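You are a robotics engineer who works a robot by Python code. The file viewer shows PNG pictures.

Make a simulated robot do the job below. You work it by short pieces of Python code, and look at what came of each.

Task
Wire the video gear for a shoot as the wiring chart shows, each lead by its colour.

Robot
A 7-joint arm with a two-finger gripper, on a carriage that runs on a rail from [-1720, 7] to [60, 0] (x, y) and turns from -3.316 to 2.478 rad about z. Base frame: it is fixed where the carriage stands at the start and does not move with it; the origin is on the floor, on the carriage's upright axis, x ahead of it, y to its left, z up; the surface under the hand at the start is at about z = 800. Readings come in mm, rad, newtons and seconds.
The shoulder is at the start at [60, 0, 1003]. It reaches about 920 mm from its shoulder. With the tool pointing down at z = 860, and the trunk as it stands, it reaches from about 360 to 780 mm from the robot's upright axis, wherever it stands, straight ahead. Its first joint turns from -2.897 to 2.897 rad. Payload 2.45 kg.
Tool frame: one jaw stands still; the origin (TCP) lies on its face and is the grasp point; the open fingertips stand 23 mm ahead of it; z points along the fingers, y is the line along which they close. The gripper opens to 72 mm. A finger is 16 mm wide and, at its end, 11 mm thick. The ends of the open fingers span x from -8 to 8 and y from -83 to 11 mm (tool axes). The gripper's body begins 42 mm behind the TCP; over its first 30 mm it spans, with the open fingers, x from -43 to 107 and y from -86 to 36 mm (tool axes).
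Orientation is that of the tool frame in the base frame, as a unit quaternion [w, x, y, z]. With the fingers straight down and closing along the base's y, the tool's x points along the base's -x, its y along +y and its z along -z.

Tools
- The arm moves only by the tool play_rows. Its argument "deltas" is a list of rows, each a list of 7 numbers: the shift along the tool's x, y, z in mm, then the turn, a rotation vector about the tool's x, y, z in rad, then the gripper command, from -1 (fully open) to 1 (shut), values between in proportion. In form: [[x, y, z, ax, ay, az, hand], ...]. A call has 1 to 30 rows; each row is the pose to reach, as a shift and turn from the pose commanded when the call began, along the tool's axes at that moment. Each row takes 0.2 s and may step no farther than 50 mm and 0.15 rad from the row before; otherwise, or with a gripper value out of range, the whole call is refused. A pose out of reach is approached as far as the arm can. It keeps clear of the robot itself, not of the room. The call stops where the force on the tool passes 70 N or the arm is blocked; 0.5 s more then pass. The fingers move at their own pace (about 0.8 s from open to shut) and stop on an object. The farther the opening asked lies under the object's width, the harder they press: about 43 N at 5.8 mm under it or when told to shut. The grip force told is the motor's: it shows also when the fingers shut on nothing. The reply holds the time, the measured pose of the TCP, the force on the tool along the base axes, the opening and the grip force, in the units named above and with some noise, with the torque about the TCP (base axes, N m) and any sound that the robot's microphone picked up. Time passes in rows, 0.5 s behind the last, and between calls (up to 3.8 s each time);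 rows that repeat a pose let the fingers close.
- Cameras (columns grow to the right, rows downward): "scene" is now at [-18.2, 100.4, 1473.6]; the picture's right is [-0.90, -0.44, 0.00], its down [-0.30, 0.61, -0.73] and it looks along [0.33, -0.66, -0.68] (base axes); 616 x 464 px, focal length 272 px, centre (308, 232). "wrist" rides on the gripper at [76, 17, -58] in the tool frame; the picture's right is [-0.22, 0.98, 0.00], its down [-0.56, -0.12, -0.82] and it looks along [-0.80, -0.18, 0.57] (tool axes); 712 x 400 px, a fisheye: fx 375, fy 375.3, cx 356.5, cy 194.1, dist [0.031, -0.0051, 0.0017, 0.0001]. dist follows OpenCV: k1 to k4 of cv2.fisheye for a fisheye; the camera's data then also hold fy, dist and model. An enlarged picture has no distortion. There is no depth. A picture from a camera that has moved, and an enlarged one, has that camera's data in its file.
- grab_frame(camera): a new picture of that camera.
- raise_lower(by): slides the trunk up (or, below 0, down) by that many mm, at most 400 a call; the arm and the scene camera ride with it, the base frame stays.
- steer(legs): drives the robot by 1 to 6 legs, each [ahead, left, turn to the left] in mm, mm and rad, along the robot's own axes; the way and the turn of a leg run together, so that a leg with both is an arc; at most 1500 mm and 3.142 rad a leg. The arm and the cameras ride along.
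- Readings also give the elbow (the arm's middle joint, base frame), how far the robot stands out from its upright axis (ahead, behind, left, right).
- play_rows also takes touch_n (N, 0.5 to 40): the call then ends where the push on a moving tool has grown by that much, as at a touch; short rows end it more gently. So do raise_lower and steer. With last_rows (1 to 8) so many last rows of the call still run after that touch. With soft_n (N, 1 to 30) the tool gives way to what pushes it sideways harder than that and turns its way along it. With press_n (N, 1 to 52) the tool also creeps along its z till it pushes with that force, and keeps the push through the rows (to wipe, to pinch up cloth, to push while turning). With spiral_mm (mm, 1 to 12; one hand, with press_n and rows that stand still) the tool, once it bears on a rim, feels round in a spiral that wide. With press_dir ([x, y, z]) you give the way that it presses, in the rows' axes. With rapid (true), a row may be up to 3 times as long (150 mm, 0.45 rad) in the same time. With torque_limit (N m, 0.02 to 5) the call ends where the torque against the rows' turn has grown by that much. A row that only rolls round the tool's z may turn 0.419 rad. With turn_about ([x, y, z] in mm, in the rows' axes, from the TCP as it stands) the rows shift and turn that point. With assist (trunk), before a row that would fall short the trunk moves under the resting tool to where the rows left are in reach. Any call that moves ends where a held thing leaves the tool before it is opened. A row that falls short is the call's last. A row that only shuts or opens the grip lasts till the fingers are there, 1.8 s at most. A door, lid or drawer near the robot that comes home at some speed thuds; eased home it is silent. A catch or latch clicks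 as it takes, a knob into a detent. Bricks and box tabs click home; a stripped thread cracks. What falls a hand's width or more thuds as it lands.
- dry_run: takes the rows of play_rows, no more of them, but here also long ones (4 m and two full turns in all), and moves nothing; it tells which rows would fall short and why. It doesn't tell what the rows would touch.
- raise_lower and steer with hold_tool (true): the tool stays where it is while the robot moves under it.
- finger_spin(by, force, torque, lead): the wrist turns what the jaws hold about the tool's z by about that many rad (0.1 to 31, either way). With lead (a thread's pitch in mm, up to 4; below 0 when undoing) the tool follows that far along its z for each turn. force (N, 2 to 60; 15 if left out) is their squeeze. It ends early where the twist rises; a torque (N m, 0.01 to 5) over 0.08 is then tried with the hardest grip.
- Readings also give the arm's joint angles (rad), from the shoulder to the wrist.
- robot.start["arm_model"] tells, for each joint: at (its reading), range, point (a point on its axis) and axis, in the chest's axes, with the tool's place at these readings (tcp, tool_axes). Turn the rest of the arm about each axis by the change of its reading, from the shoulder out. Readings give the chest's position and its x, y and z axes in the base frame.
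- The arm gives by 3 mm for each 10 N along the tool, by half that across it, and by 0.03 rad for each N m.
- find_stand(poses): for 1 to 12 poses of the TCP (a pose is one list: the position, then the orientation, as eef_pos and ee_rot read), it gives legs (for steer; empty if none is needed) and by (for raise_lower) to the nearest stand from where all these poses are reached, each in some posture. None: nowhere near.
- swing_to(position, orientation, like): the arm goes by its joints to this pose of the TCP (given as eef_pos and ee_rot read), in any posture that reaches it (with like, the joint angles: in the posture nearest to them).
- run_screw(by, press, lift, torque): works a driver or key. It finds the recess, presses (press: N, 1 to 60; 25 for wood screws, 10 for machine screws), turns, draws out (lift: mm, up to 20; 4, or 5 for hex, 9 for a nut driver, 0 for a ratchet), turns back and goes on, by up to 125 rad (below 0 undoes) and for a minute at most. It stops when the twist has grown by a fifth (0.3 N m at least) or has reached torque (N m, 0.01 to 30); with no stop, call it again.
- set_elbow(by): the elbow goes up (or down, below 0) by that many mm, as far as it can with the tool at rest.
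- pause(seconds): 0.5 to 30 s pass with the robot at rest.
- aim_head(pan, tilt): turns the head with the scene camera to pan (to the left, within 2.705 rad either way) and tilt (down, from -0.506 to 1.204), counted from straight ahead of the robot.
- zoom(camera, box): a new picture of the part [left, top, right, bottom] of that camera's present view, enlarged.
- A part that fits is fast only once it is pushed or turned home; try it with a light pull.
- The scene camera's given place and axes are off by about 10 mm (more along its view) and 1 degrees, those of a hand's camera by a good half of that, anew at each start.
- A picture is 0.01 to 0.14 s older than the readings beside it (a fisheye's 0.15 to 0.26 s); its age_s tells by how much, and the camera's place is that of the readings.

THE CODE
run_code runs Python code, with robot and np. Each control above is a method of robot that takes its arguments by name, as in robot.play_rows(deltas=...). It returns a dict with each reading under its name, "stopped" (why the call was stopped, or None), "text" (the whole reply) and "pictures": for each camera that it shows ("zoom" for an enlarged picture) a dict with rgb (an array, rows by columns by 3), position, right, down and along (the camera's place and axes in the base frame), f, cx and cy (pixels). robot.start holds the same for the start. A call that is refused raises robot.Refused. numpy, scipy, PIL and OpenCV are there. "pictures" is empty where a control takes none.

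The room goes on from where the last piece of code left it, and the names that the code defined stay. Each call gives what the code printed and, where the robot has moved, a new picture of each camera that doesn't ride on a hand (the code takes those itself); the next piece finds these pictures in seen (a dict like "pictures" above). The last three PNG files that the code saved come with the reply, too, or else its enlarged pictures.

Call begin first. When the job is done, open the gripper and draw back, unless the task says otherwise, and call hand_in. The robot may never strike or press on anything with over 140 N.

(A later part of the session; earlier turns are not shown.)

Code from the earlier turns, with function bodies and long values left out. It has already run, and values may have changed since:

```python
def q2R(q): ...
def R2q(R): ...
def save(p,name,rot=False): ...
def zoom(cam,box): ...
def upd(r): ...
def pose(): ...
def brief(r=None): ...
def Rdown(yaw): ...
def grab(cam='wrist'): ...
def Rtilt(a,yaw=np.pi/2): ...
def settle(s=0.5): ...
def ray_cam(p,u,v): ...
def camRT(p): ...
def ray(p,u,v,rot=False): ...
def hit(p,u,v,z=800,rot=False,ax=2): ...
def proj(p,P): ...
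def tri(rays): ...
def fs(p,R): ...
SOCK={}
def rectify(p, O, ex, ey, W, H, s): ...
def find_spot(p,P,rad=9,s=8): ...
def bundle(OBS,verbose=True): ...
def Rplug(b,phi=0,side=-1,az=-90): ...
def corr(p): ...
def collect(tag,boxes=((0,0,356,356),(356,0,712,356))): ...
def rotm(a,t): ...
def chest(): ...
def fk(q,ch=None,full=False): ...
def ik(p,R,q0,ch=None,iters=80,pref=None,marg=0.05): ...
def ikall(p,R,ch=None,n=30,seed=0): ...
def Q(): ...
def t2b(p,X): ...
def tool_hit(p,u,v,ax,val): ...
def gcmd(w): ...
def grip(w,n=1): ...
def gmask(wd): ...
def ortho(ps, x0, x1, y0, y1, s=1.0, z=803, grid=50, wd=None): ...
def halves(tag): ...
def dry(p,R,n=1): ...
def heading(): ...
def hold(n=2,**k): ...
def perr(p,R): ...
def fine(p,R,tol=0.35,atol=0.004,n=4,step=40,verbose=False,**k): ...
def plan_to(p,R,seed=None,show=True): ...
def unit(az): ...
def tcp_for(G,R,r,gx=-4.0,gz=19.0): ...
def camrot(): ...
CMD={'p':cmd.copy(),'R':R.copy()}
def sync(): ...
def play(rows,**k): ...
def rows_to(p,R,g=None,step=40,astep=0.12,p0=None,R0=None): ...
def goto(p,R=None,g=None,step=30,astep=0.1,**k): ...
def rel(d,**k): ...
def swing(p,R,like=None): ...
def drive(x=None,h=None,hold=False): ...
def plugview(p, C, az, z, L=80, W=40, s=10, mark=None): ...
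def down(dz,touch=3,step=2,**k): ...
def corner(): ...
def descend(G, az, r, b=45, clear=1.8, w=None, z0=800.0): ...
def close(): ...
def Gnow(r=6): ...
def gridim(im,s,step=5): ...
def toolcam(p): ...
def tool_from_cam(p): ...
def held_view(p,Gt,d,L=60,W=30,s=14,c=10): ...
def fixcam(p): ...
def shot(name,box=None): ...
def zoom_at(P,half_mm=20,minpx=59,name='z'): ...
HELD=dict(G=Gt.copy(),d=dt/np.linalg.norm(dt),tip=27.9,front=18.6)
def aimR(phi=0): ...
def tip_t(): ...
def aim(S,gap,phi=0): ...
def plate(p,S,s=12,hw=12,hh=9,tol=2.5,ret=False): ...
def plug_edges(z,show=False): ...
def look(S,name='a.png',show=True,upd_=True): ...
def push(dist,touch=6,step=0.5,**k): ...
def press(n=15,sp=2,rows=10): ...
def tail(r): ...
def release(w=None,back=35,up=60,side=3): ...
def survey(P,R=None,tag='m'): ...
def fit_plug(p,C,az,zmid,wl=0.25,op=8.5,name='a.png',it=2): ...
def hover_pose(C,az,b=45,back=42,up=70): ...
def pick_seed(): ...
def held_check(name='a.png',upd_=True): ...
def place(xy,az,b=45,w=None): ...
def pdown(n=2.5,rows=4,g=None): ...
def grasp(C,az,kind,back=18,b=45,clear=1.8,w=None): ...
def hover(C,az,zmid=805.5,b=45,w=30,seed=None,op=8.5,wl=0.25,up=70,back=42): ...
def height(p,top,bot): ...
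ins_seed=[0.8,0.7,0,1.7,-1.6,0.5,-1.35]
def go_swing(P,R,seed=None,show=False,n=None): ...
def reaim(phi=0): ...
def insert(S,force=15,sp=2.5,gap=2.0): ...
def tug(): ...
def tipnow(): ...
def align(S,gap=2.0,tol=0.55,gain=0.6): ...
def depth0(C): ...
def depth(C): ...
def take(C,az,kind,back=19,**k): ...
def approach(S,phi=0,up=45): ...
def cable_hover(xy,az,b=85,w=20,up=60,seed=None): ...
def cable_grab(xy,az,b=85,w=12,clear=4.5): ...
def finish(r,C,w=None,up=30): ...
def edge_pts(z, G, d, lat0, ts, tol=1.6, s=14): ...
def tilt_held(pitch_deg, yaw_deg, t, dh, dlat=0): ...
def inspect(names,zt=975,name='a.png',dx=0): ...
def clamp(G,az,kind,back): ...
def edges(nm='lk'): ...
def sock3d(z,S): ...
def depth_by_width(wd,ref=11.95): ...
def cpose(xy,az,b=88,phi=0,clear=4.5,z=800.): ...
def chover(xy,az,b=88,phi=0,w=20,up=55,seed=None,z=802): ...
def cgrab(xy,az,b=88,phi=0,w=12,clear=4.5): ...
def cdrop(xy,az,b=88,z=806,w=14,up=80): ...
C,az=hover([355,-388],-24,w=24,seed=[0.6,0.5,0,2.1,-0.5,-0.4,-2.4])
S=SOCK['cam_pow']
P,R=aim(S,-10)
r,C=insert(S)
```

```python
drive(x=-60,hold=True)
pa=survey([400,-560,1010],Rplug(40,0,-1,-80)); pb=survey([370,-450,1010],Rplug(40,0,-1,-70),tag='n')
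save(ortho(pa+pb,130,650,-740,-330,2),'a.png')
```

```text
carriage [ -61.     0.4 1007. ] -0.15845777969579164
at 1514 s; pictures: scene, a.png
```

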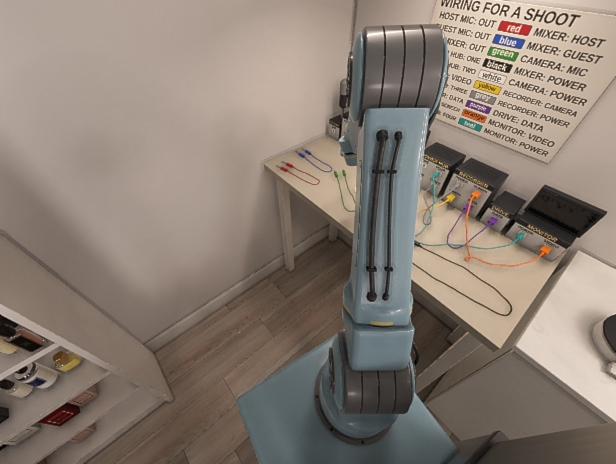

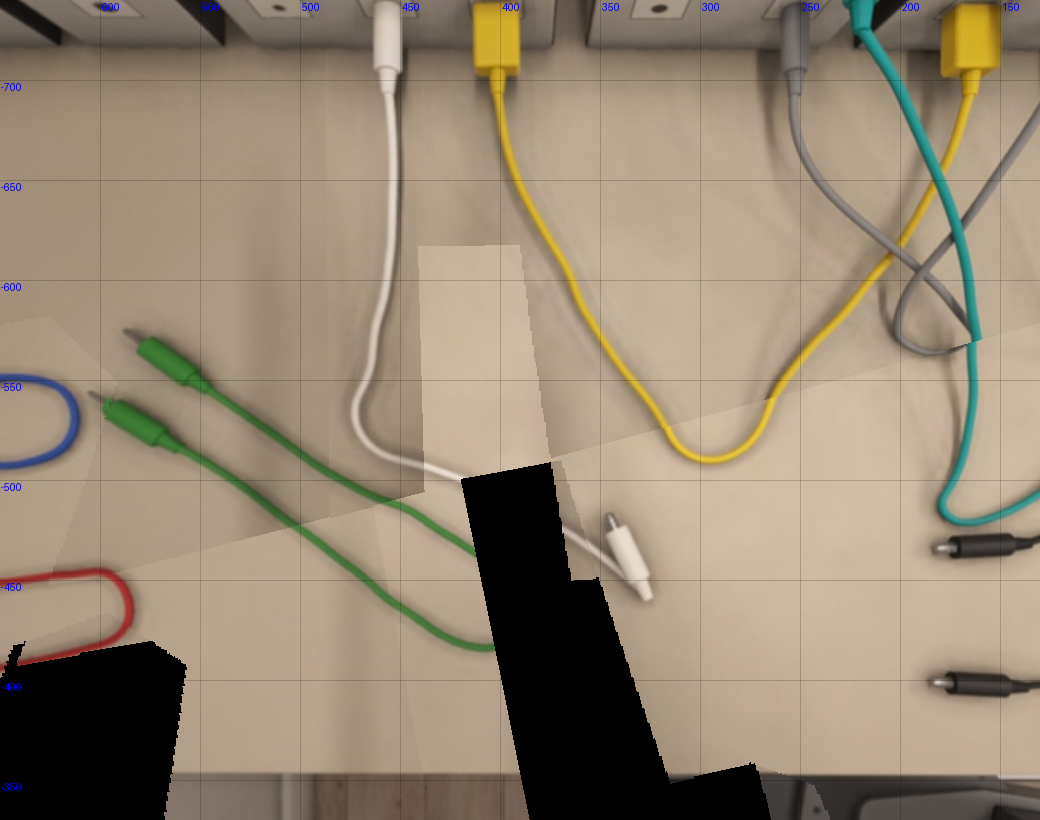

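```python
T,R=cpose([380,-483],-30,80,0)
q=plan_to(T+[0,0,115],R,[0.6,0.7,0,1.6,0,0.8,2.4])
q=plan_to(T+[0,0,115],R,[0.6,0.7,0,1.6,-2.6,-0.8,-1.0])
T,R=cpose([380,-483],-30,55,0)
q=plan_to(T+[0,0,115],R,[0.6,0.7,0,1.8,-1.0,-0.4,-2.2])
```

```text
q0 [ 0.54  0.46 -0.08  1.99 -2.01  0.39 -0.98] q [ 0.71  0.73 -0.09  1.5  -0.05  0.89  2.38] 0.0 0.0
    [ 368.66 -451.06 1011.98] [ 0.26 -0.72 -0.64] [ 0.22 -0.6   0.77]
    [ 351.79 -478.57 1006.23] [ 0.12 -0.73 -0.67] [-0.64 -0.57  0.51]
    [ 335.82 -494.63  993.59] [-0.   -0.68 -0.73] [-1.    0.05 -0.04]
    [ 326.7  -499.79  976.27] [-0.08 -0.57 -0.81] [-0.55  0.71 -0.44]
    [ 329.11 -496.82  958.02] [-0.09 -0.42 -0.9 ] [ 0.33  0.84 -0.42]
    [ 345.27 -490.14  943.53] [-0.01 -0.25 -0.97] [ 0.95  0.31 -0.09]
    [ 374.29 -484.9   937.65] [ 0.15 -0.09 -0.98] [ 0.85 -0.49  0.17]
q0 [ 0.54  0.46 -0.08  1.99 -2.01  0.39 -0.98] q [ 0.59  0.74 -0.28  1.5  -2.53 -0.92 -0.42] 0.0 0.0
    [ 368.66 -451.06 1011.98] [ 0.26 -0.72 -0.64] [ 0.22 -0.6   0.77]
    [ 395.3  -461.46 1002.91] [ 0.37 -0.63 -0.68] [ 0.31 -0.61  0.73]
    [ 412.32 -467.64  991.2 ] [ 0.43 -0.52 -0.74] [ 0.42 -0.61  0.67]
    [ 418.74 -471.39  977.27] [ 0.44 -0.4  -0.8 ] [ 0.54 -0.59  0.59]
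    [ 414.16 -474.5   962.36] [ 0.4  -0.28 -0.87] [ 0.66 -0.57  0.49]
    [ 398.95 -478.6   948.36] [ 0.3  -0.18 -0.94] [ 0.77 -0.53  0.35]
    [ 374.29 -484.9   937.65] [ 0.15 -0.09 -0.98] [ 0.85 -0.49  0.17]
q0 [ 0.54  0.46 -0.08  1.99 -2.01  0.39 -0.98] q [ 0.78  0.63 -0.06  1.83 -1.85 -0.36 -1.47] 0.03 0.0
    [ 368.66 -451.06 1011.98] [ 0.26 -0.72 -0.64] [ 0.22 -0.6   0.77]
    [ 370.56 -457.93  995.92] [ 0.3  -0.66 -0.69] [ 0.32 -0.61  0.72]
    [ 371.57 -463.87  980.91] [ 0.33 -0.59 -0.74] [ 0.42 -0.6   0.68]
    [ 371.68 -468.98  967.1 ] [ 0.37 -0.52 -0.77] [ 0.51 -0.58  0.64]
    [ 370.87 -473.35  954.61] [ 0.41 -0.44 -0.8 ] [ 0.59 -0.54  0.6 ]
    [ 369.1  -477.09  943.52] [ 0.46 -0.37 -0.81] [ 0.66 -0.48  0.58]
    [ 366.31 -480.31  933.87] [ 0.5  -0.29 -0.82] [ 0.71 -0.41  0.57]
at 1514 s; pictures: none, as the robot has not moved
```

```python
chover([378,-483],-30,82,0,seed=[0.59,0.74,-0.28,1.5,-2.53,-0.92,-0.42],w=14)
save(plugview(shot('w'),[365,-470],-90,803,L=130,W=130,s=5),'b.png')
```

```text
q [ 0.56  0.76 -0.34  1.48 -2.49 -0.98 -0.41]
at 1519 s; pictures: scene, a.png, b.png
```

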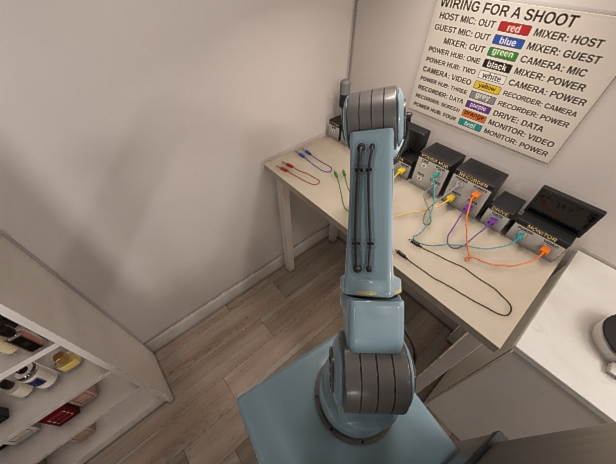

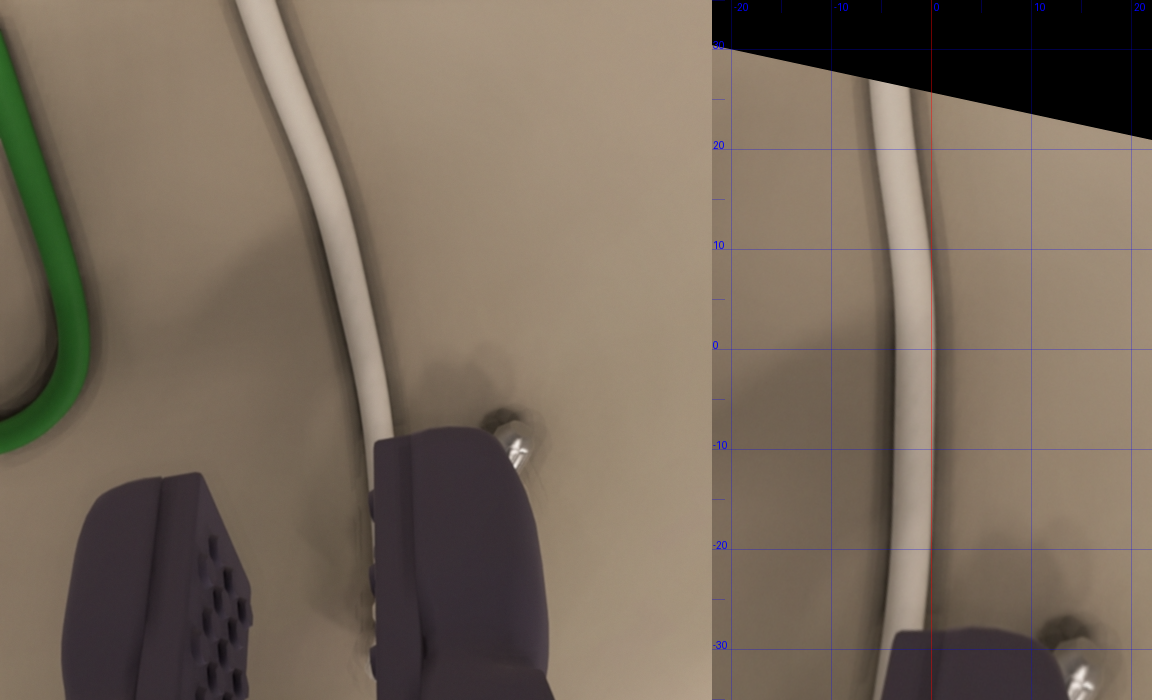

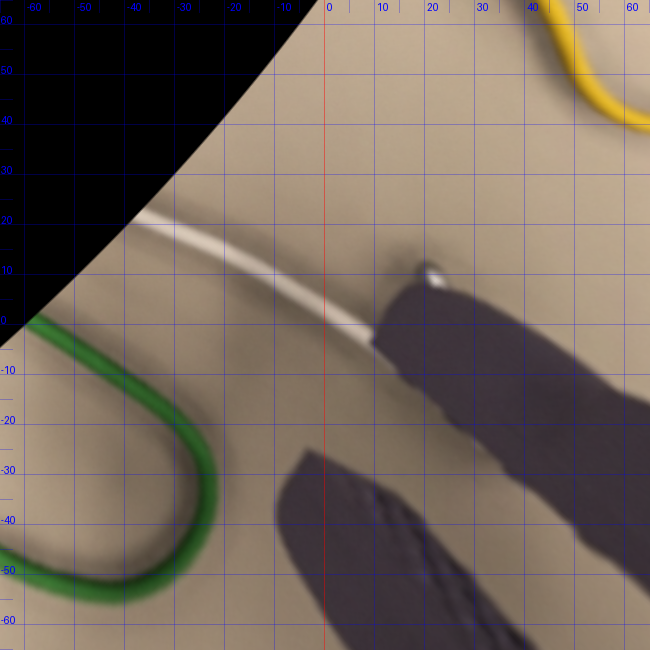

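```python
cgrab([378.8,-481.6],-30,82,0,w=11,clear=4.2)
T,R=cpose([380,-480],-30,82,0,2,z=806); goto(T,R,step=3)
T,R=cpose([404,-476],-20,82,0,2,z=806); goto(T,R,step=2,astep=0.02)
grip(10); goto(CMD['p']+R[:,1]*3,R); rel([0,0,25],step=6); rel([0,0,70],step=20)
pb=survey([350,-440,960],Rplug(45,0,-1,-80),tag='n')
save(ortho(pb,230,520,-620,-380,3),'a.png')
```

```text
touch [ 369.74 -480.47  800.3 ]
[ 369.69 -480.48  800.29]
t 1527.6 pos [374.7, -482.3, 824.9] q [0.018, 0.963, -0.26, 0.069] F [0.5, 0.0, 3.2] M [0.02, 0.02, -0.01] w 2.8 43.4 stop None
STOP stopped in row 2: the held thing left the tool; the commanded pose is now the measured one
at 1539 s; pictures: scene, a.png
```

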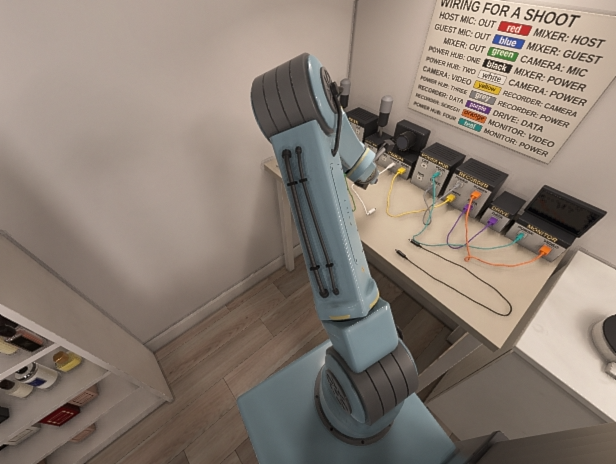

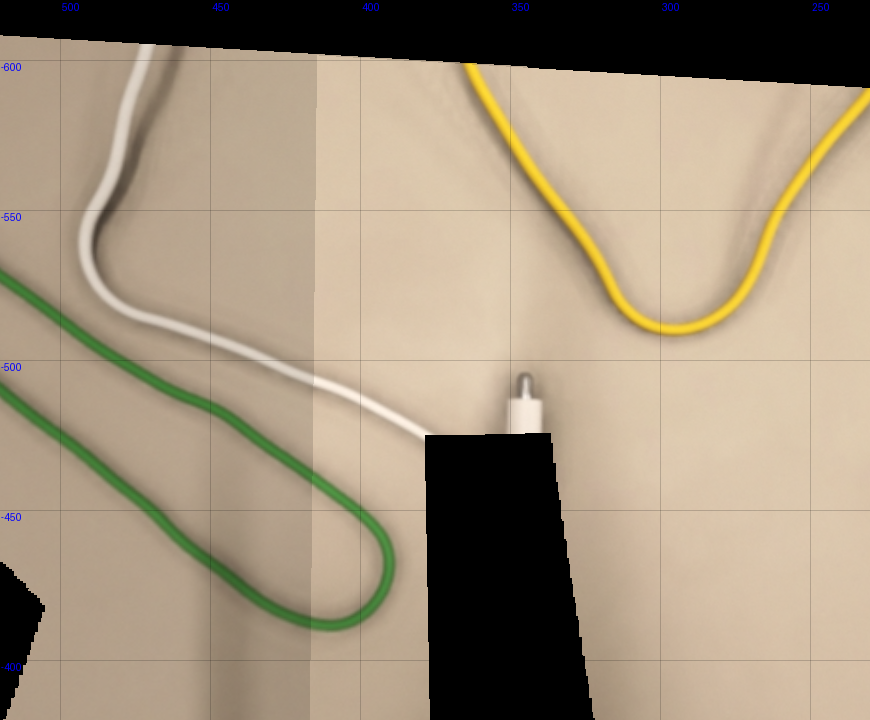

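```python
C,az=hover([345,-472],-90,w=22,seed=ins_seed,wl=0.5)
```

```text
q [ 0.51  0.56 -0.03  2.06 -1.81  0.65 -0.94]
plug centre [ 345.08 -473.1   805.5 ] az -91.4 width 10.8 length 27.7
at 1545 s; pictures: scene, a.png
```

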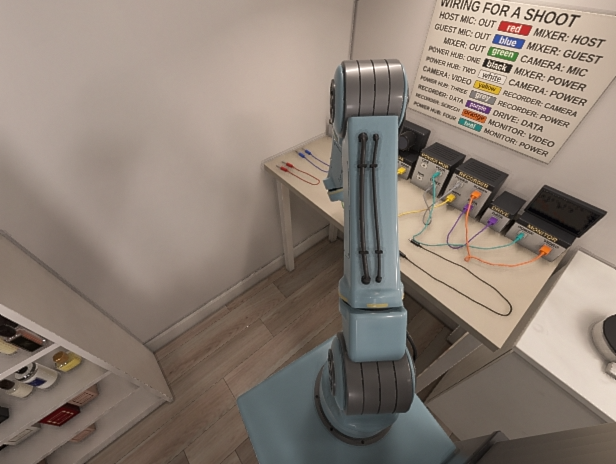

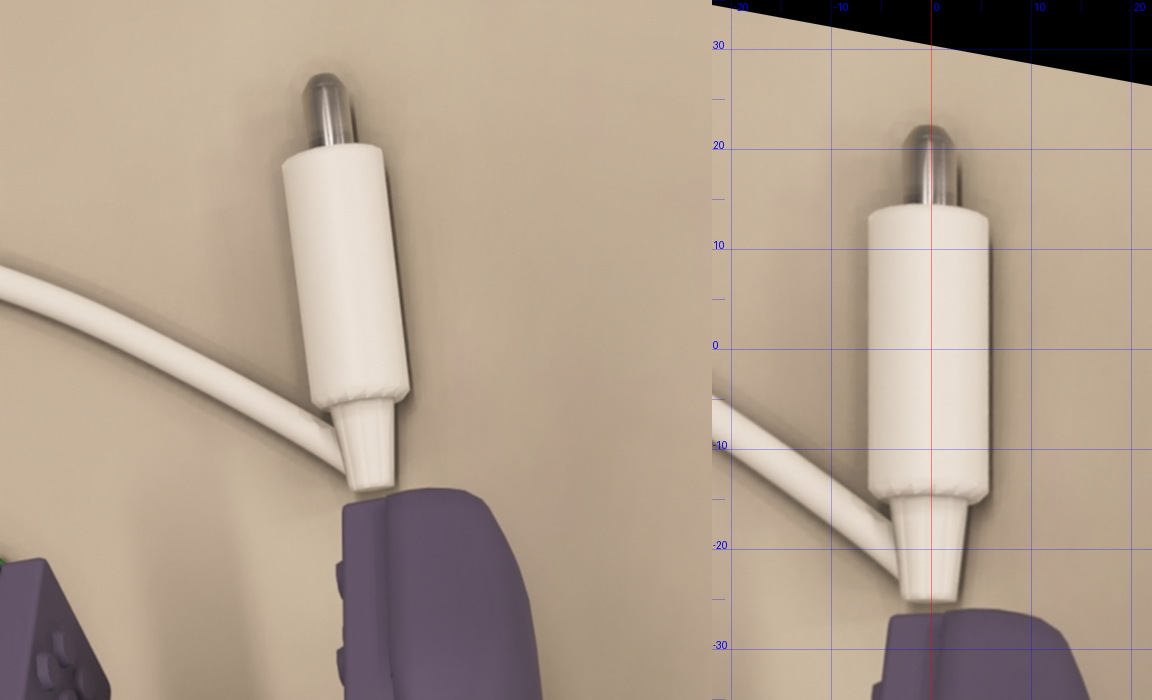

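```python
C=C+unit(az+90)*0.3
ok=grasp(C,az,'barrel',back=16,clear=1.6,w=17.5)
if ok:
    HELD['r']=6.0; HELD['rows']=(1.4,3.0)
    r=rel([0,0,12],step=4,touch_n=5); r=rel([0,0,45],step=10,touch_n=5); held_check('h.png')
```

```text
err at 15 up [-0.78 -0.02 -0.62]
stopped in row 14: the force on the tool changed by as much as was asked; the commanded pose now lies on the row's line, as far along as the tool got corner [ 337.69 -470.43  800.09] aim [ 337.92 -471.08  800.  ] F [-0.8, -0.1, 0.2]
pressed [ 337.73 -470.46  800.11] [-0.9, -0.2, 2.3] [0.1, 0.19, 1.9]
t 1553.9 pos [338.1, -459.8, 821.9] q [-0.275, -0.644, 0.661, -0.27] F [0.5, -0.3, 5.5] M [-0.03, 0.05, 0.01] w 10.1 39.2 stop None
corner [ 337.89 -470.53  800.04]
held [-2.66 -5.55 18.48] [0.7  0.   0.71]
plug lat 0.82 width 10.17 front -2.53 w 10.1 F [0.0, -0.1, 0.3]
at 1558 s; pictures: scene, h.png
```

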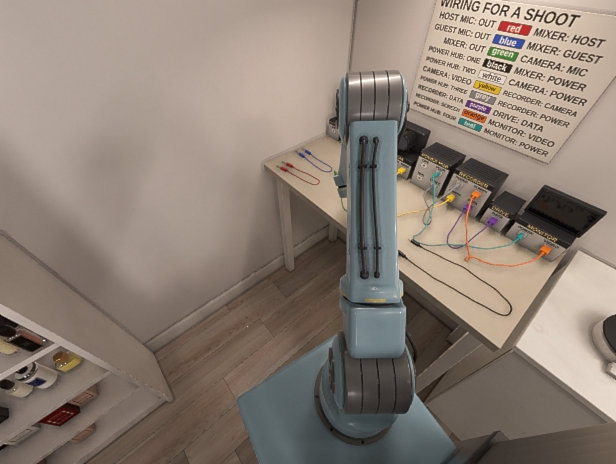

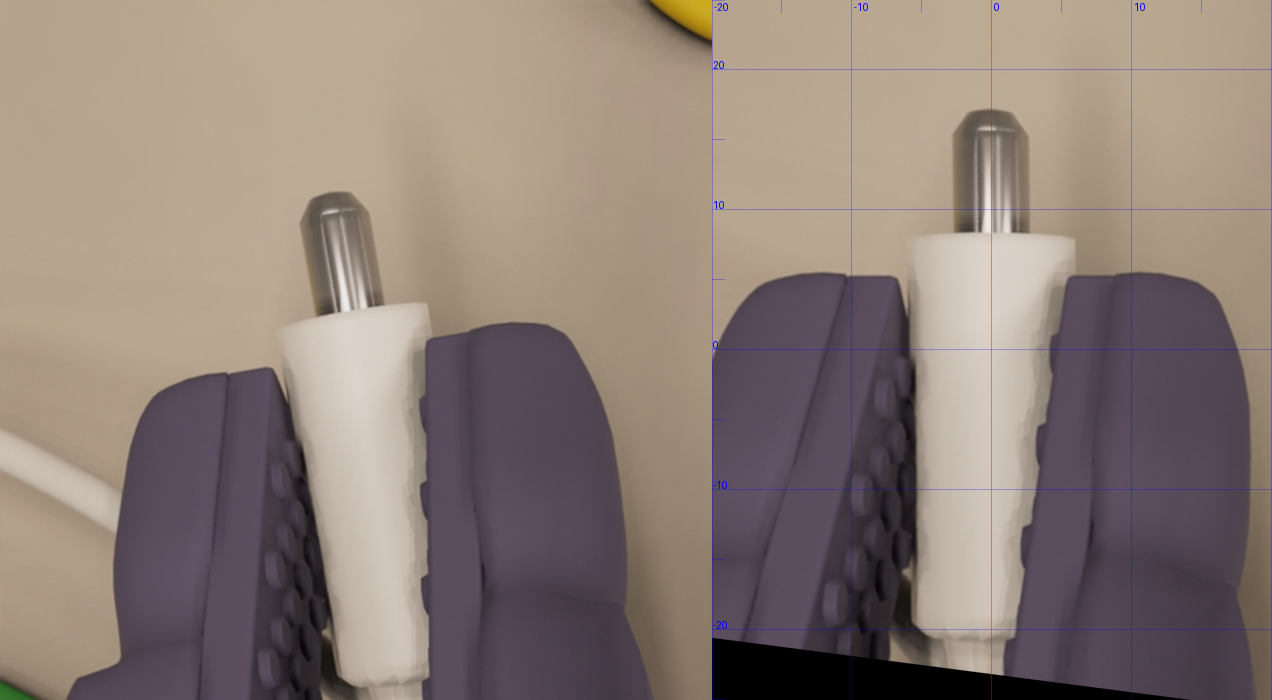

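```python
HELD['front']=13.2; HELD['tip']=22.5; HELD['rows']=(1.2,2.2)
goto([340,-540,900],Rplug(45),step=15,touch_n=4)
S=SOCK['hub2']; e,C=approach(S,up=25)
```

```text
[ 0.85  1.03 -0.03  1.32 -1.44  0.43 -1.51]
plug lat 0.03 width 12.03 front 0.34 | socket-S [ 1.05 -0.83 -0.61] [23.79 17.91  0.25] | tip-socket [-1.85 10.82  0.63] axis [  -0.19 -100.     -0.5 ] F [0.0, -0.3, 0.1]
at 1569 s; pictures: scene, a.png
```

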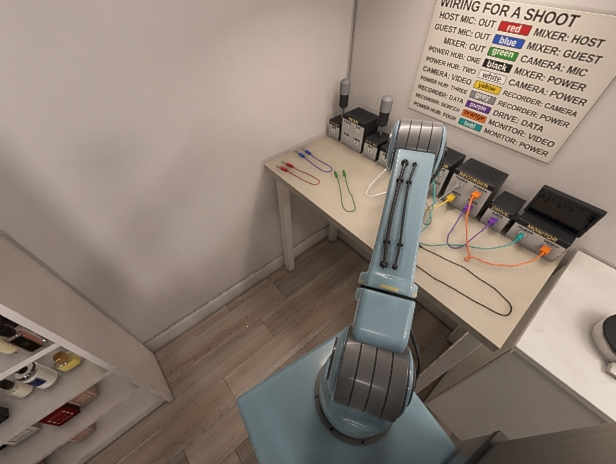

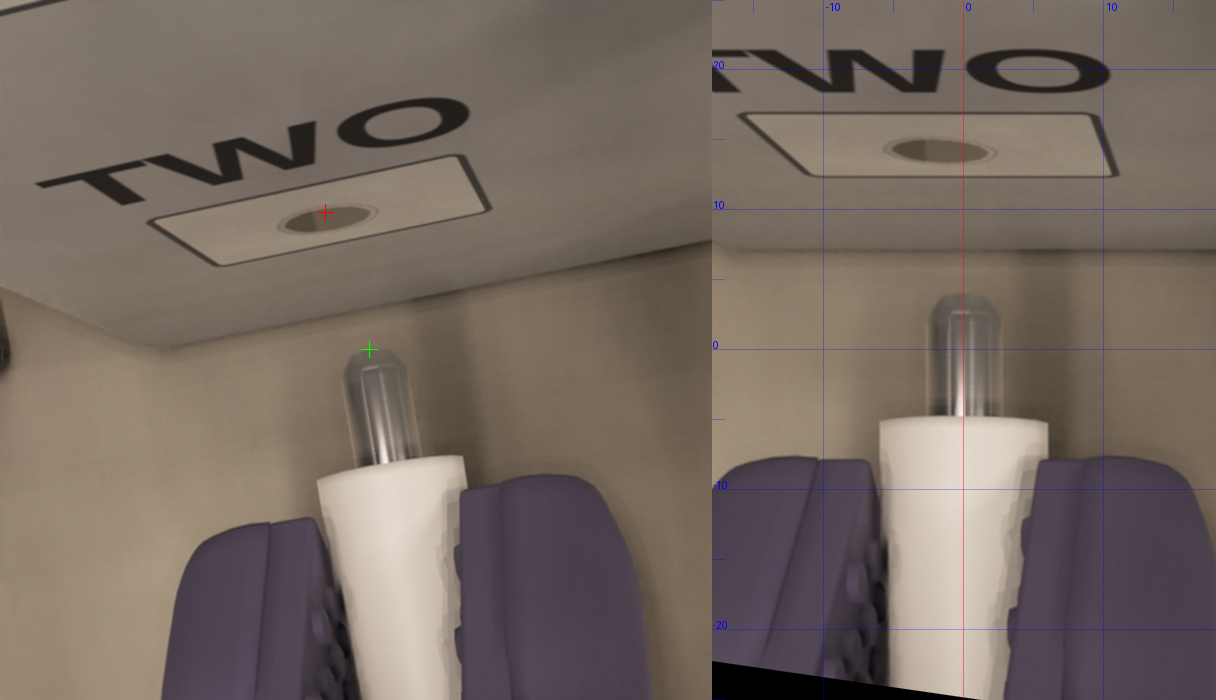

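```python
r,C=insert(S); ok=finish(r,C)
```

```text
plug lat 0.01 width 12.04 front 0.40 | socket-S [ 1.03 -0.91 -0.69] [23.79 17.9   0.25] | tip-socket [-1.8  10.88  0.78] axis [  -0.25 -100.     -0.47] F [-0.2, 0.2, 0.4]
plug lat 0.00 width 12.03 front 0.40 | socket-S [ 0.42 -0.8  -0.35] [23.79 18.02  0.23] | tip-socket [ 0.    7.93 -0.51] axis [  -0.12 -100.01   -0.63] F [-0.4, 0.0, 0.3]
   e [0.65 8.34 0.25]
   e [-0.84  3.79 -0.27]
   e [0.14 2.36 0.02]
before [0.14 2.36 0.02]
touched [-1.58  0.6  -0.13] ['ft_force: [-1.1, -0.6, 1.6]', 'moment: [-0.1, 0.01, -0.03]', 'gripper_width: 10.1', 'gripper_force: 39.6', "stopped in row 5: the force on the tool changed by as much as was asked; the commanded pose now lies on the row's line, as far along as the tool got"]
['ft_force: [-1.5, 2.6, 2.7]', 'mean force: [-1.89, 7.33, 1.75]', 'moment: [-0.05, 0.0, -0.05]', 'gripper_width: 10.1', 'gripper_force: 39.7', 'the tool went since the first touch: [0.1, -7.4, 1.4]', 'heard: snap', 'stopped in row 10: it sank and bears again, or is held from two sides; the commanded pose is now the measured one']
depth [-0.87 -8.12  0.53]
pull -3.5 N, gave 0.00 mm
seated True
t 1587.1 pos [320.2, -676.4, 917.9] q [0.261, 0.661, -0.656, 0.253] F [-0.6, -0.5, -0.2] M [0.02, 0.0, 0.0] w 21.1 0.0 stop None
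at 1589 s; pictures: scene, a.png
```

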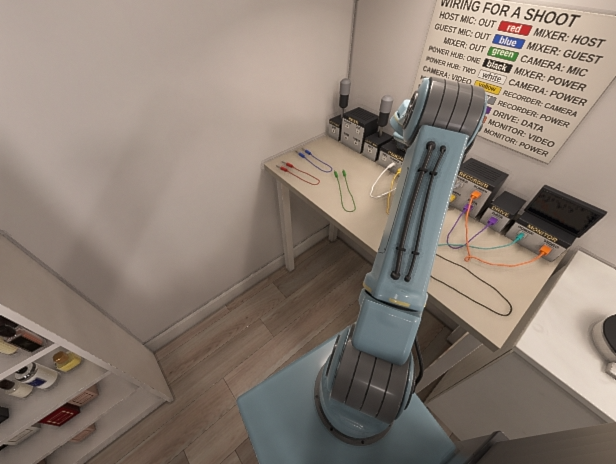

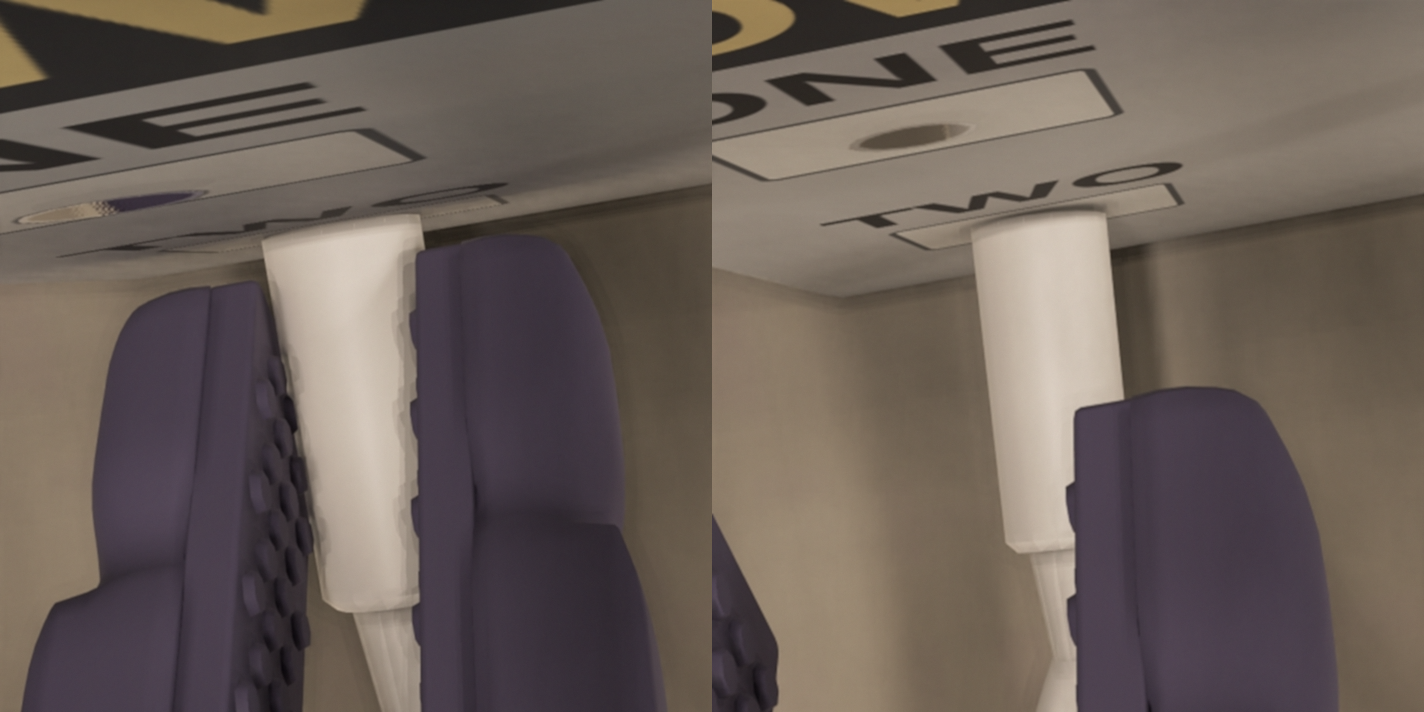

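```python
pa=survey([400,-560,1010],Rplug(40,0,-1,-80)); pb=survey([400,-440,1010],Rplug(40,0,-1,-70),tag='n')
save(ortho(pa+pb,130,650,-740,-330,2),'b.png')
T,R=cpose([398,-422],60,88,0)
q=plan_to(T+[0,0,115],R,[0.6,0.7,0,1.6,0,0.8,0.8])
```

```text
q0 [ 0.56  0.49  0.03  1.94 -1.9   0.47 -1.12] q [ 0.57  0.74 -0.14  1.48 -0.14  1.11  0.87] 0.0 0.0
    [ 400.49 -439.73 1011.15] [ 0.26 -0.72 -0.64] [ 0.22 -0.61  0.77]
    [ 380.93 -462.97 1003.62] [ 0.1  -0.73 -0.68] [-0.42 -0.65  0.63]
    [ 363.2  -473.09  990.24] [-0.04 -0.67 -0.75] [-0.89 -0.31  0.33]
    [ 353.13 -470.88  973.35] [-0.14 -0.54 -0.83] [-0.97  0.24  0.01]
    [ 355.15 -459.21  956.34] [-0.17 -0.36 -0.92] [-0.65  0.74 -0.18]
    [ 371.45 -442.32  943.22] [-0.11 -0.17 -0.98] [-0.07  0.98 -0.16]
    [ 401.5  -424.95  937.99] [ 0.02  0.03 -1.  ] [0.5  0.87 0.03]
at 1592 s; pictures: scene, b.png
```

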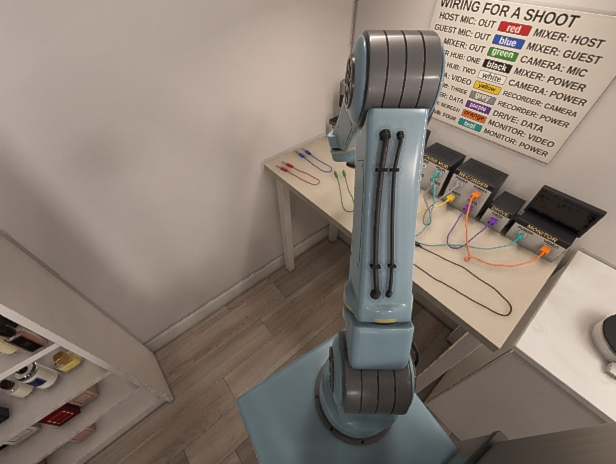

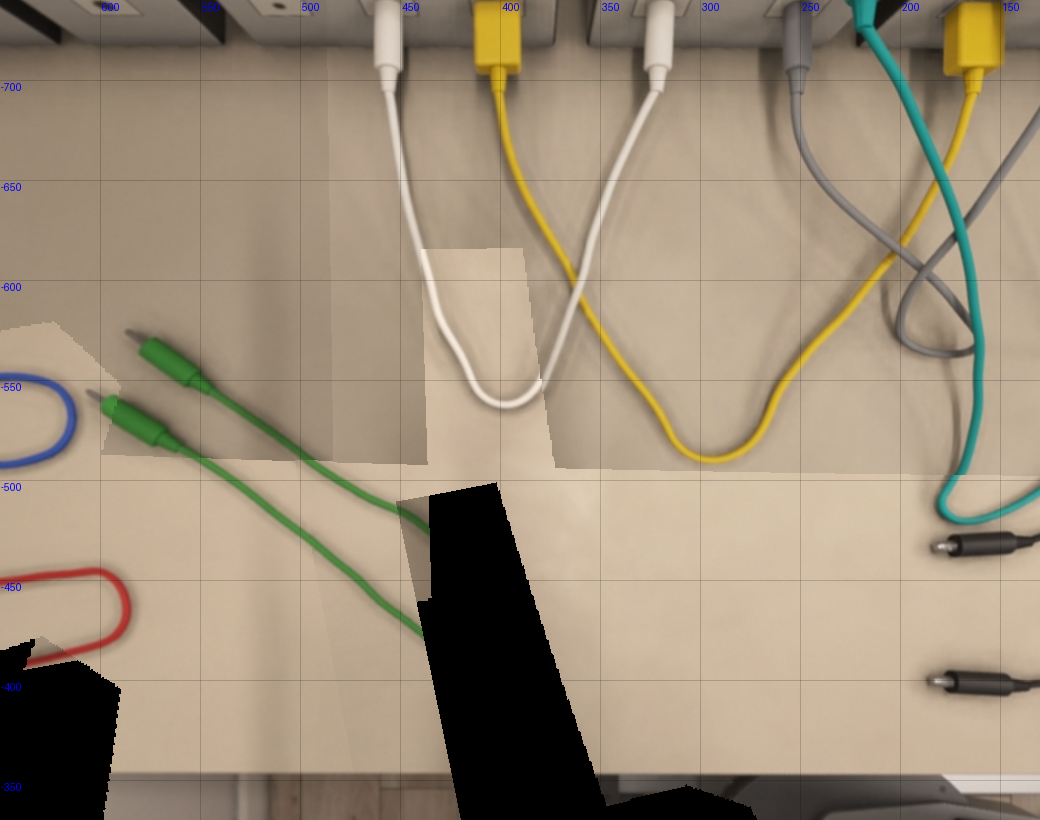

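```python
chover([395,-420],52,88,0,seed=[0.57,0.74,-0.14,1.48,-0.14,1.11,0.87],w=16)
```

```text
q [ 0.57  0.73 -0.14  1.5  -0.13  1.09  1.02]
at 1600 s; pictures: scene, a.png
```

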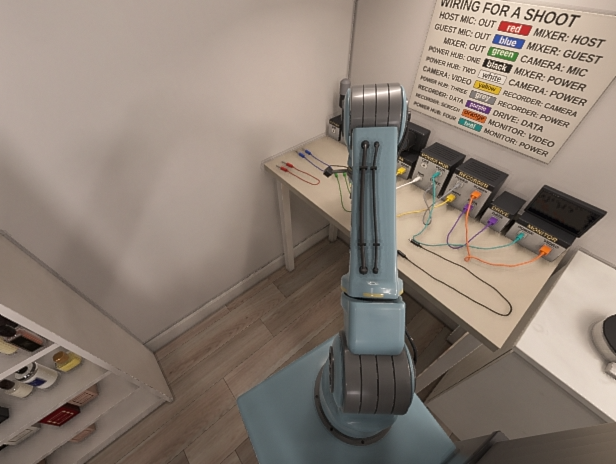

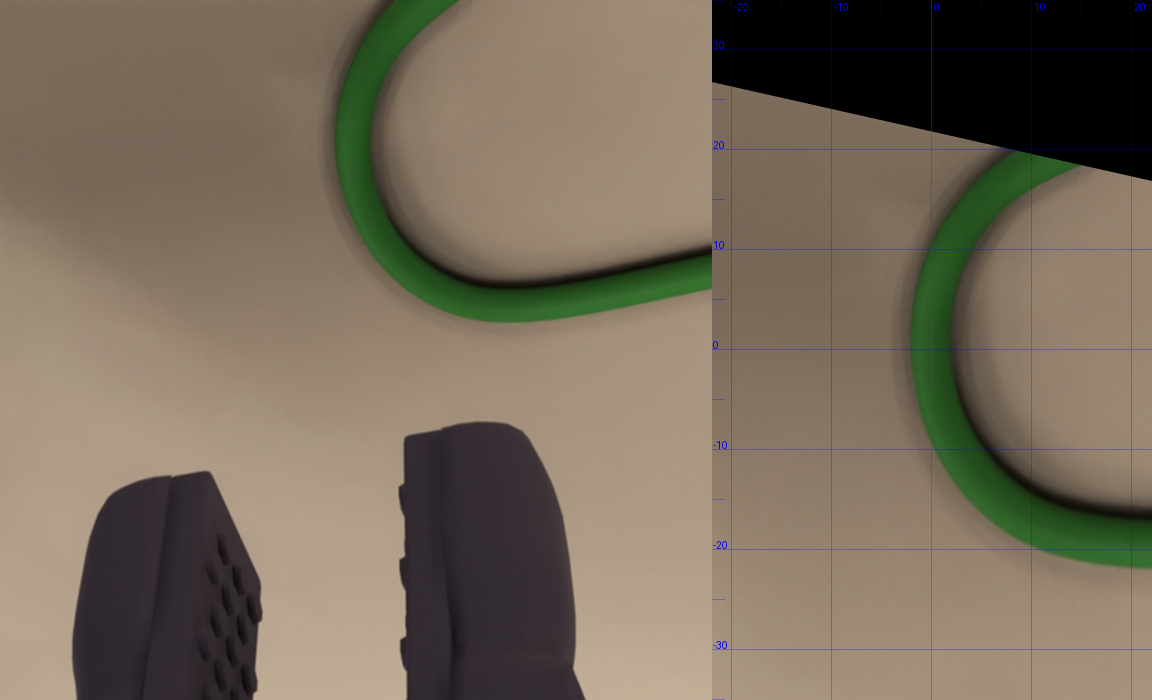

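```python
cgrab([396,-420],52,88,0,w=12,clear=4.5)
for (x,y,az) in [(390,-416,52),(340,-398,62),(235,-400,76)]:
    T,R=cpose([x,y],az,88,0,2,z=808); r=goto(T,R,step=8,astep=0.05)
cdrop([232,-400],76,z=804)
rel([60,-40,60])
drive(x=60); drive(h=-0.78); upd(robot.aim_head(pan=-0.1,tilt=0.72)); print(pose()[0],Q())
go_swing(np.array([450,-480,1010.]),Rplug(42,0,-1,-60),[0.1,0.5,0,1.9,-2,0.3,-1.1],show=True)
pa=survey([450,-480,1010],Rplug(42,0,-1,-60)); pb=survey([640,-480,1010],Rplug(40,0,-1,-40),tag='n')
save(ortho(pa+pb,200,840,-740,-330,1.8),'a.png')
```

```text
touch [ 393.86 -429.63  800.43]
[ 394.26 -429.93  800.43]
t 1607.5 pos [398.7, -424.1, 823.7] q [-0.007, 0.899, 0.437, 0.014] F [-0.9, 0.0, 2.6] M [-0.01, 0.06, -0.02] w 2.6 42.6 stop None
STOP stopped in row 2: the held thing left the tool; the commanded pose is now the measured one
carriage [  57.     0.1 1005.8] -0.15835903377530658
carriage [  56.9   -0.9 1006.3] -0.7748618161636309
[  95.2 -570.7  991.6] [ 0.81  0.56 -0.01  1.64 -0.27  1.15  0.5 ]
q0 [ 0.81  0.56 -0.01  1.64 -0.27  1.15  0.5 ] q [ 0.21  0.42  0.18  2.07 -2.32  0.31 -0.87] 0.0 0.0
    [  94.9  -570.34  992.1 ] [ 0.03  0.03 -1.  ] [0.76 0.65 0.04]
    [ 109.17 -573.64  989.93] [-0.24 -0.09 -0.97] [ 0.2   0.97 -0.14]
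    [ 144.25 -587.37  998.75] [-0.37 -0.31 -0.88] [-0.48  0.87 -0.11]
    [ 205.32 -596.99 1010.83] [-0.32 -0.55 -0.77] [-0.92  0.38  0.11]
    [ 286.89 -587.15 1019.26] [-0.13 -0.71 -0.69] [-0.87 -0.25  0.42]
    [ 374.48 -548.13 1019.45] [ 0.13 -0.75 -0.65] [-0.36 -0.65  0.67]
    [ 450. -480. 1010.] [ 0.37 -0.64 -0.67] [ 0.33 -0.58  0.74]
q [ 0.22  0.42  0.18  2.07 -2.32  0.31 -0.87]
at 1635 s; pictures: scene, a.png
```

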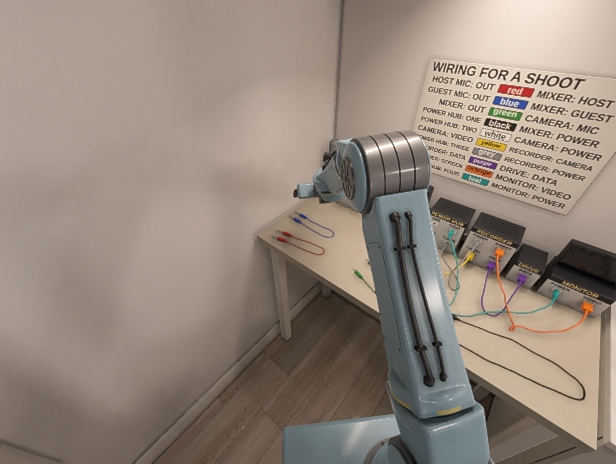

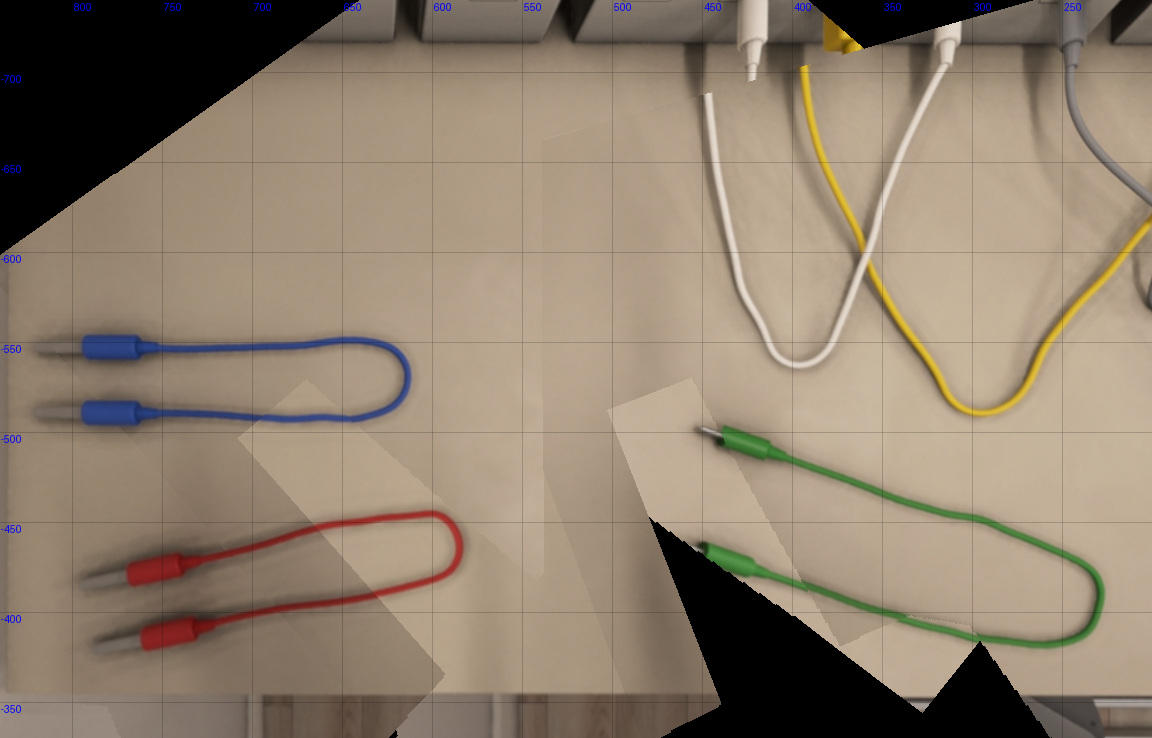

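```python
T,R=cpose([614,-531],90,88,-5)
sd=[0.0,1.2,0,0.8,0,1.2,0.0]
plan_to(T+[0,0,115],R,sd)
chover([614,-531],90,88,-5,seed=sd,w=16)
```

```text
q0 [-0.17  0.67 -0.11  1.59 -2.04 -0.04 -1.02] q [-0.06  1.11 -0.21  0.69 -0.18  1.58  0.23] 0.02 0.0
    [ 641.08 -479.57 1009.23] [ 0.58 -0.49 -0.65] [ 0.5  -0.41  0.76]
    [ 636.17 -551.52 1031.64] [ 0.46 -0.72 -0.52] [-0.14 -0.64  0.75]
    [ 608.98 -600.92 1033.6 ] [ 0.23 -0.83 -0.51] [-0.73 -0.5   0.47]
    [ 580.   -620.27 1013.73] [ 0.01 -0.79 -0.62] [-1.   -0.06  0.07]
    [ 567.59 -610.23  980.69] [-0.11 -0.6  -0.79] [-0.86  0.46 -0.23]
    [ 580.87 -577.52  950.02] [-0.08 -0.31 -0.95] [-0.44  0.86 -0.24]
    [ 616.46 -531.79  938.29] [ 0.09  0.03 -1.  ] [-0.    1.    0.03]
q [-0.05  1.11 -0.2   0.69 -0.19  1.58  0.23]
at 1643 s; pictures: scene, a.png
```

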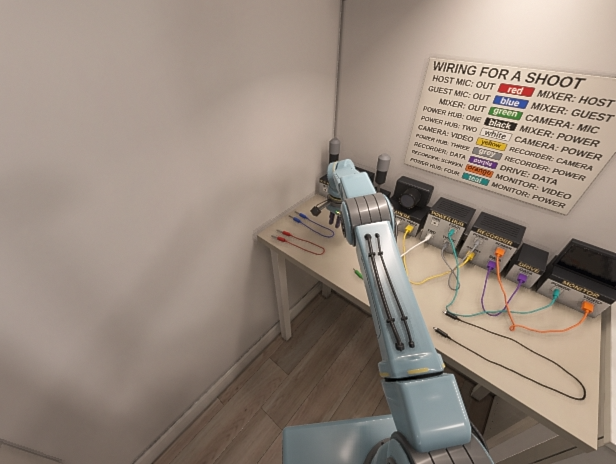

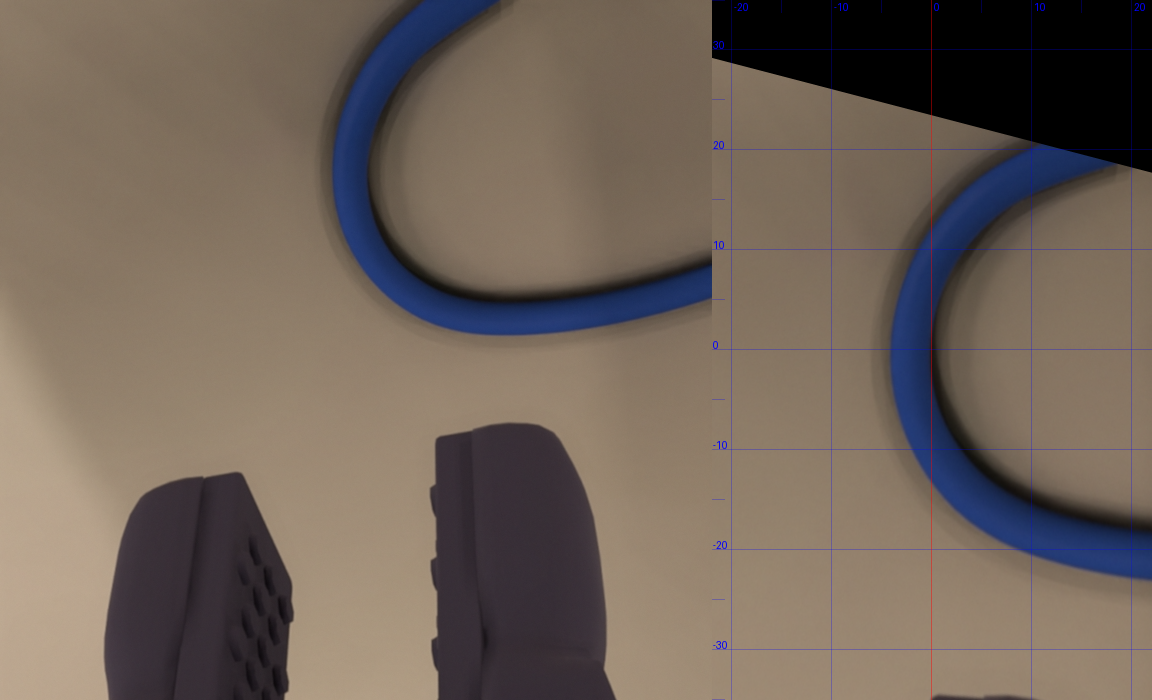

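```python
cgrab([613,-531],90,88,-4,w=12,clear=4.5)
for (x,y,az) in [(606,-531,90),(540,-525,80),(505,-490,55),(497,-445,42)]:
    T,R=cpose([x,y],az,88,0,2,z=808); r=goto(T,R,step=8,astep=0.05)
cdrop([497,-443],42,z=804)
go_swing(np.array([560,-500,990.]),Rplug(42,0,-1,-50),[0.1,0.5,0,1.9,-2,0.3,-1.1],show=False)
pa=survey([560,-500,990],Rplug(42,0,-1,-50)); pb=survey([610,-440,990],Rplug(42,0,-1,-50),tag='n')
save(ortho(pa+pb,380,840,-740,-330,2.2),'a.png')
```

```text
touch [ 617.79 -537.85  804.01]
[ 617.69 -537.85  803.81]
t 1649.8 pos [615.9, -530.5, 827.5] q [0.013, 0.707, 0.706, 0.036] F [-0.9, 0.5, 3.5] M [-0.01, -0.02, 0.02] w 0.0 32.0 stop None
q [ 0.05  0.6   0.09  1.77 -2.12  0.16 -1.06]
at 1671 s; pictures: scene, a.png
```

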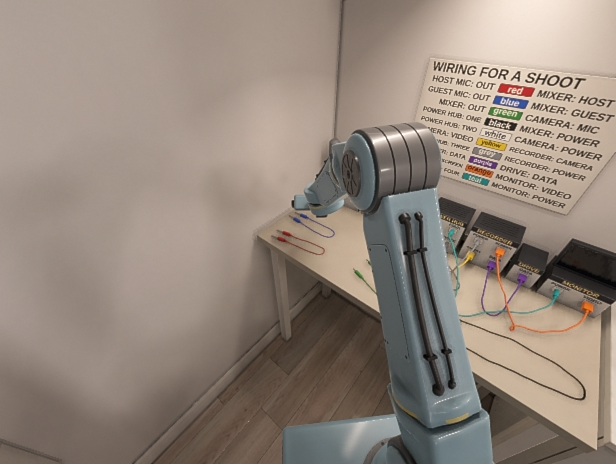

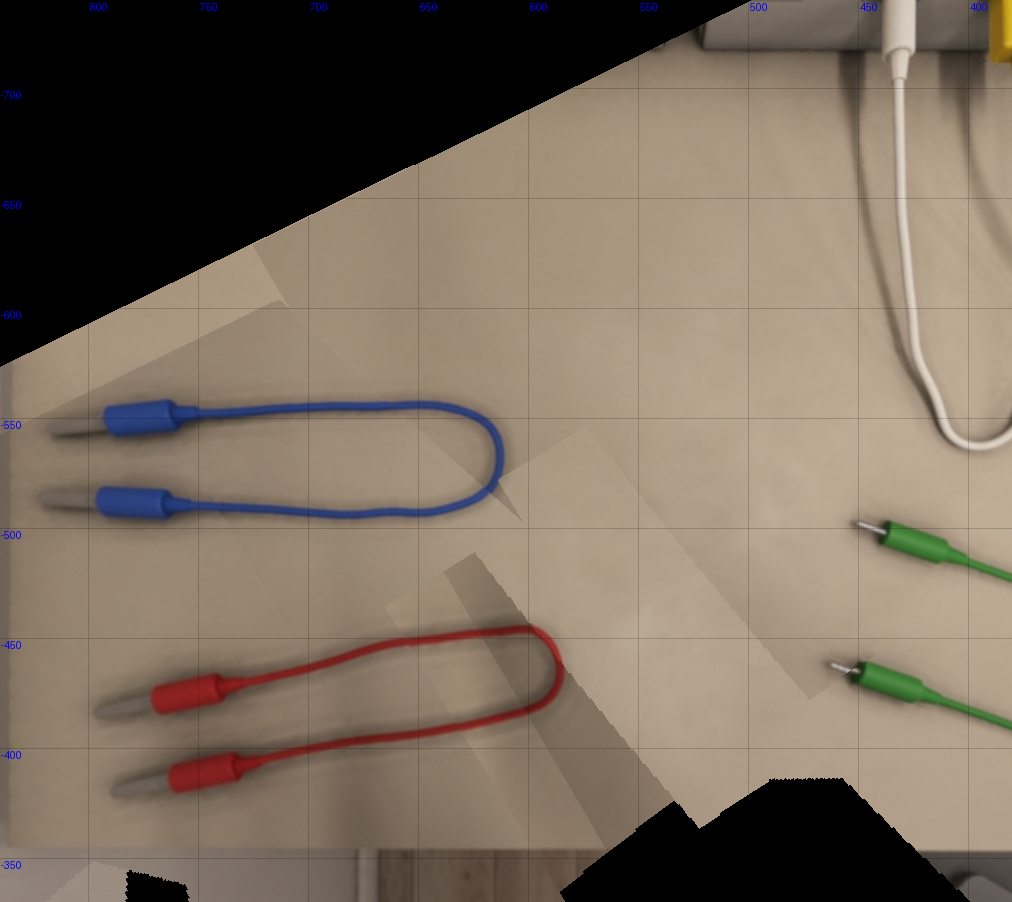

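```python
def cgrab(xy,az,b=88,phi=0,w=12,clear=4.5):
    T,R=cpose(xy,az,b,phi,clear)
    grip(w); goto(T+[0,0,22],R,step=15); goto(T+[0,0,14],R,step=4); settle()
    zz=zoom_at([xy[0],xy[1],802],25); save(zz,'c.png')
    r=down(18,3,1.2); print(r['stopped'] and 'touch',corner()); r=pdown(2.0,3); print(corner()); r=close()
    if r['gripper_width']<1.0: raise Exception('missed')
chover([613,-533],90,88,0,seed=sd,w=18)
```

```text
q [-0.05  1.2  -0.18  0.49 -0.36  1.8   0.2 ]
at 1678 s; pictures: scene, a.png
```

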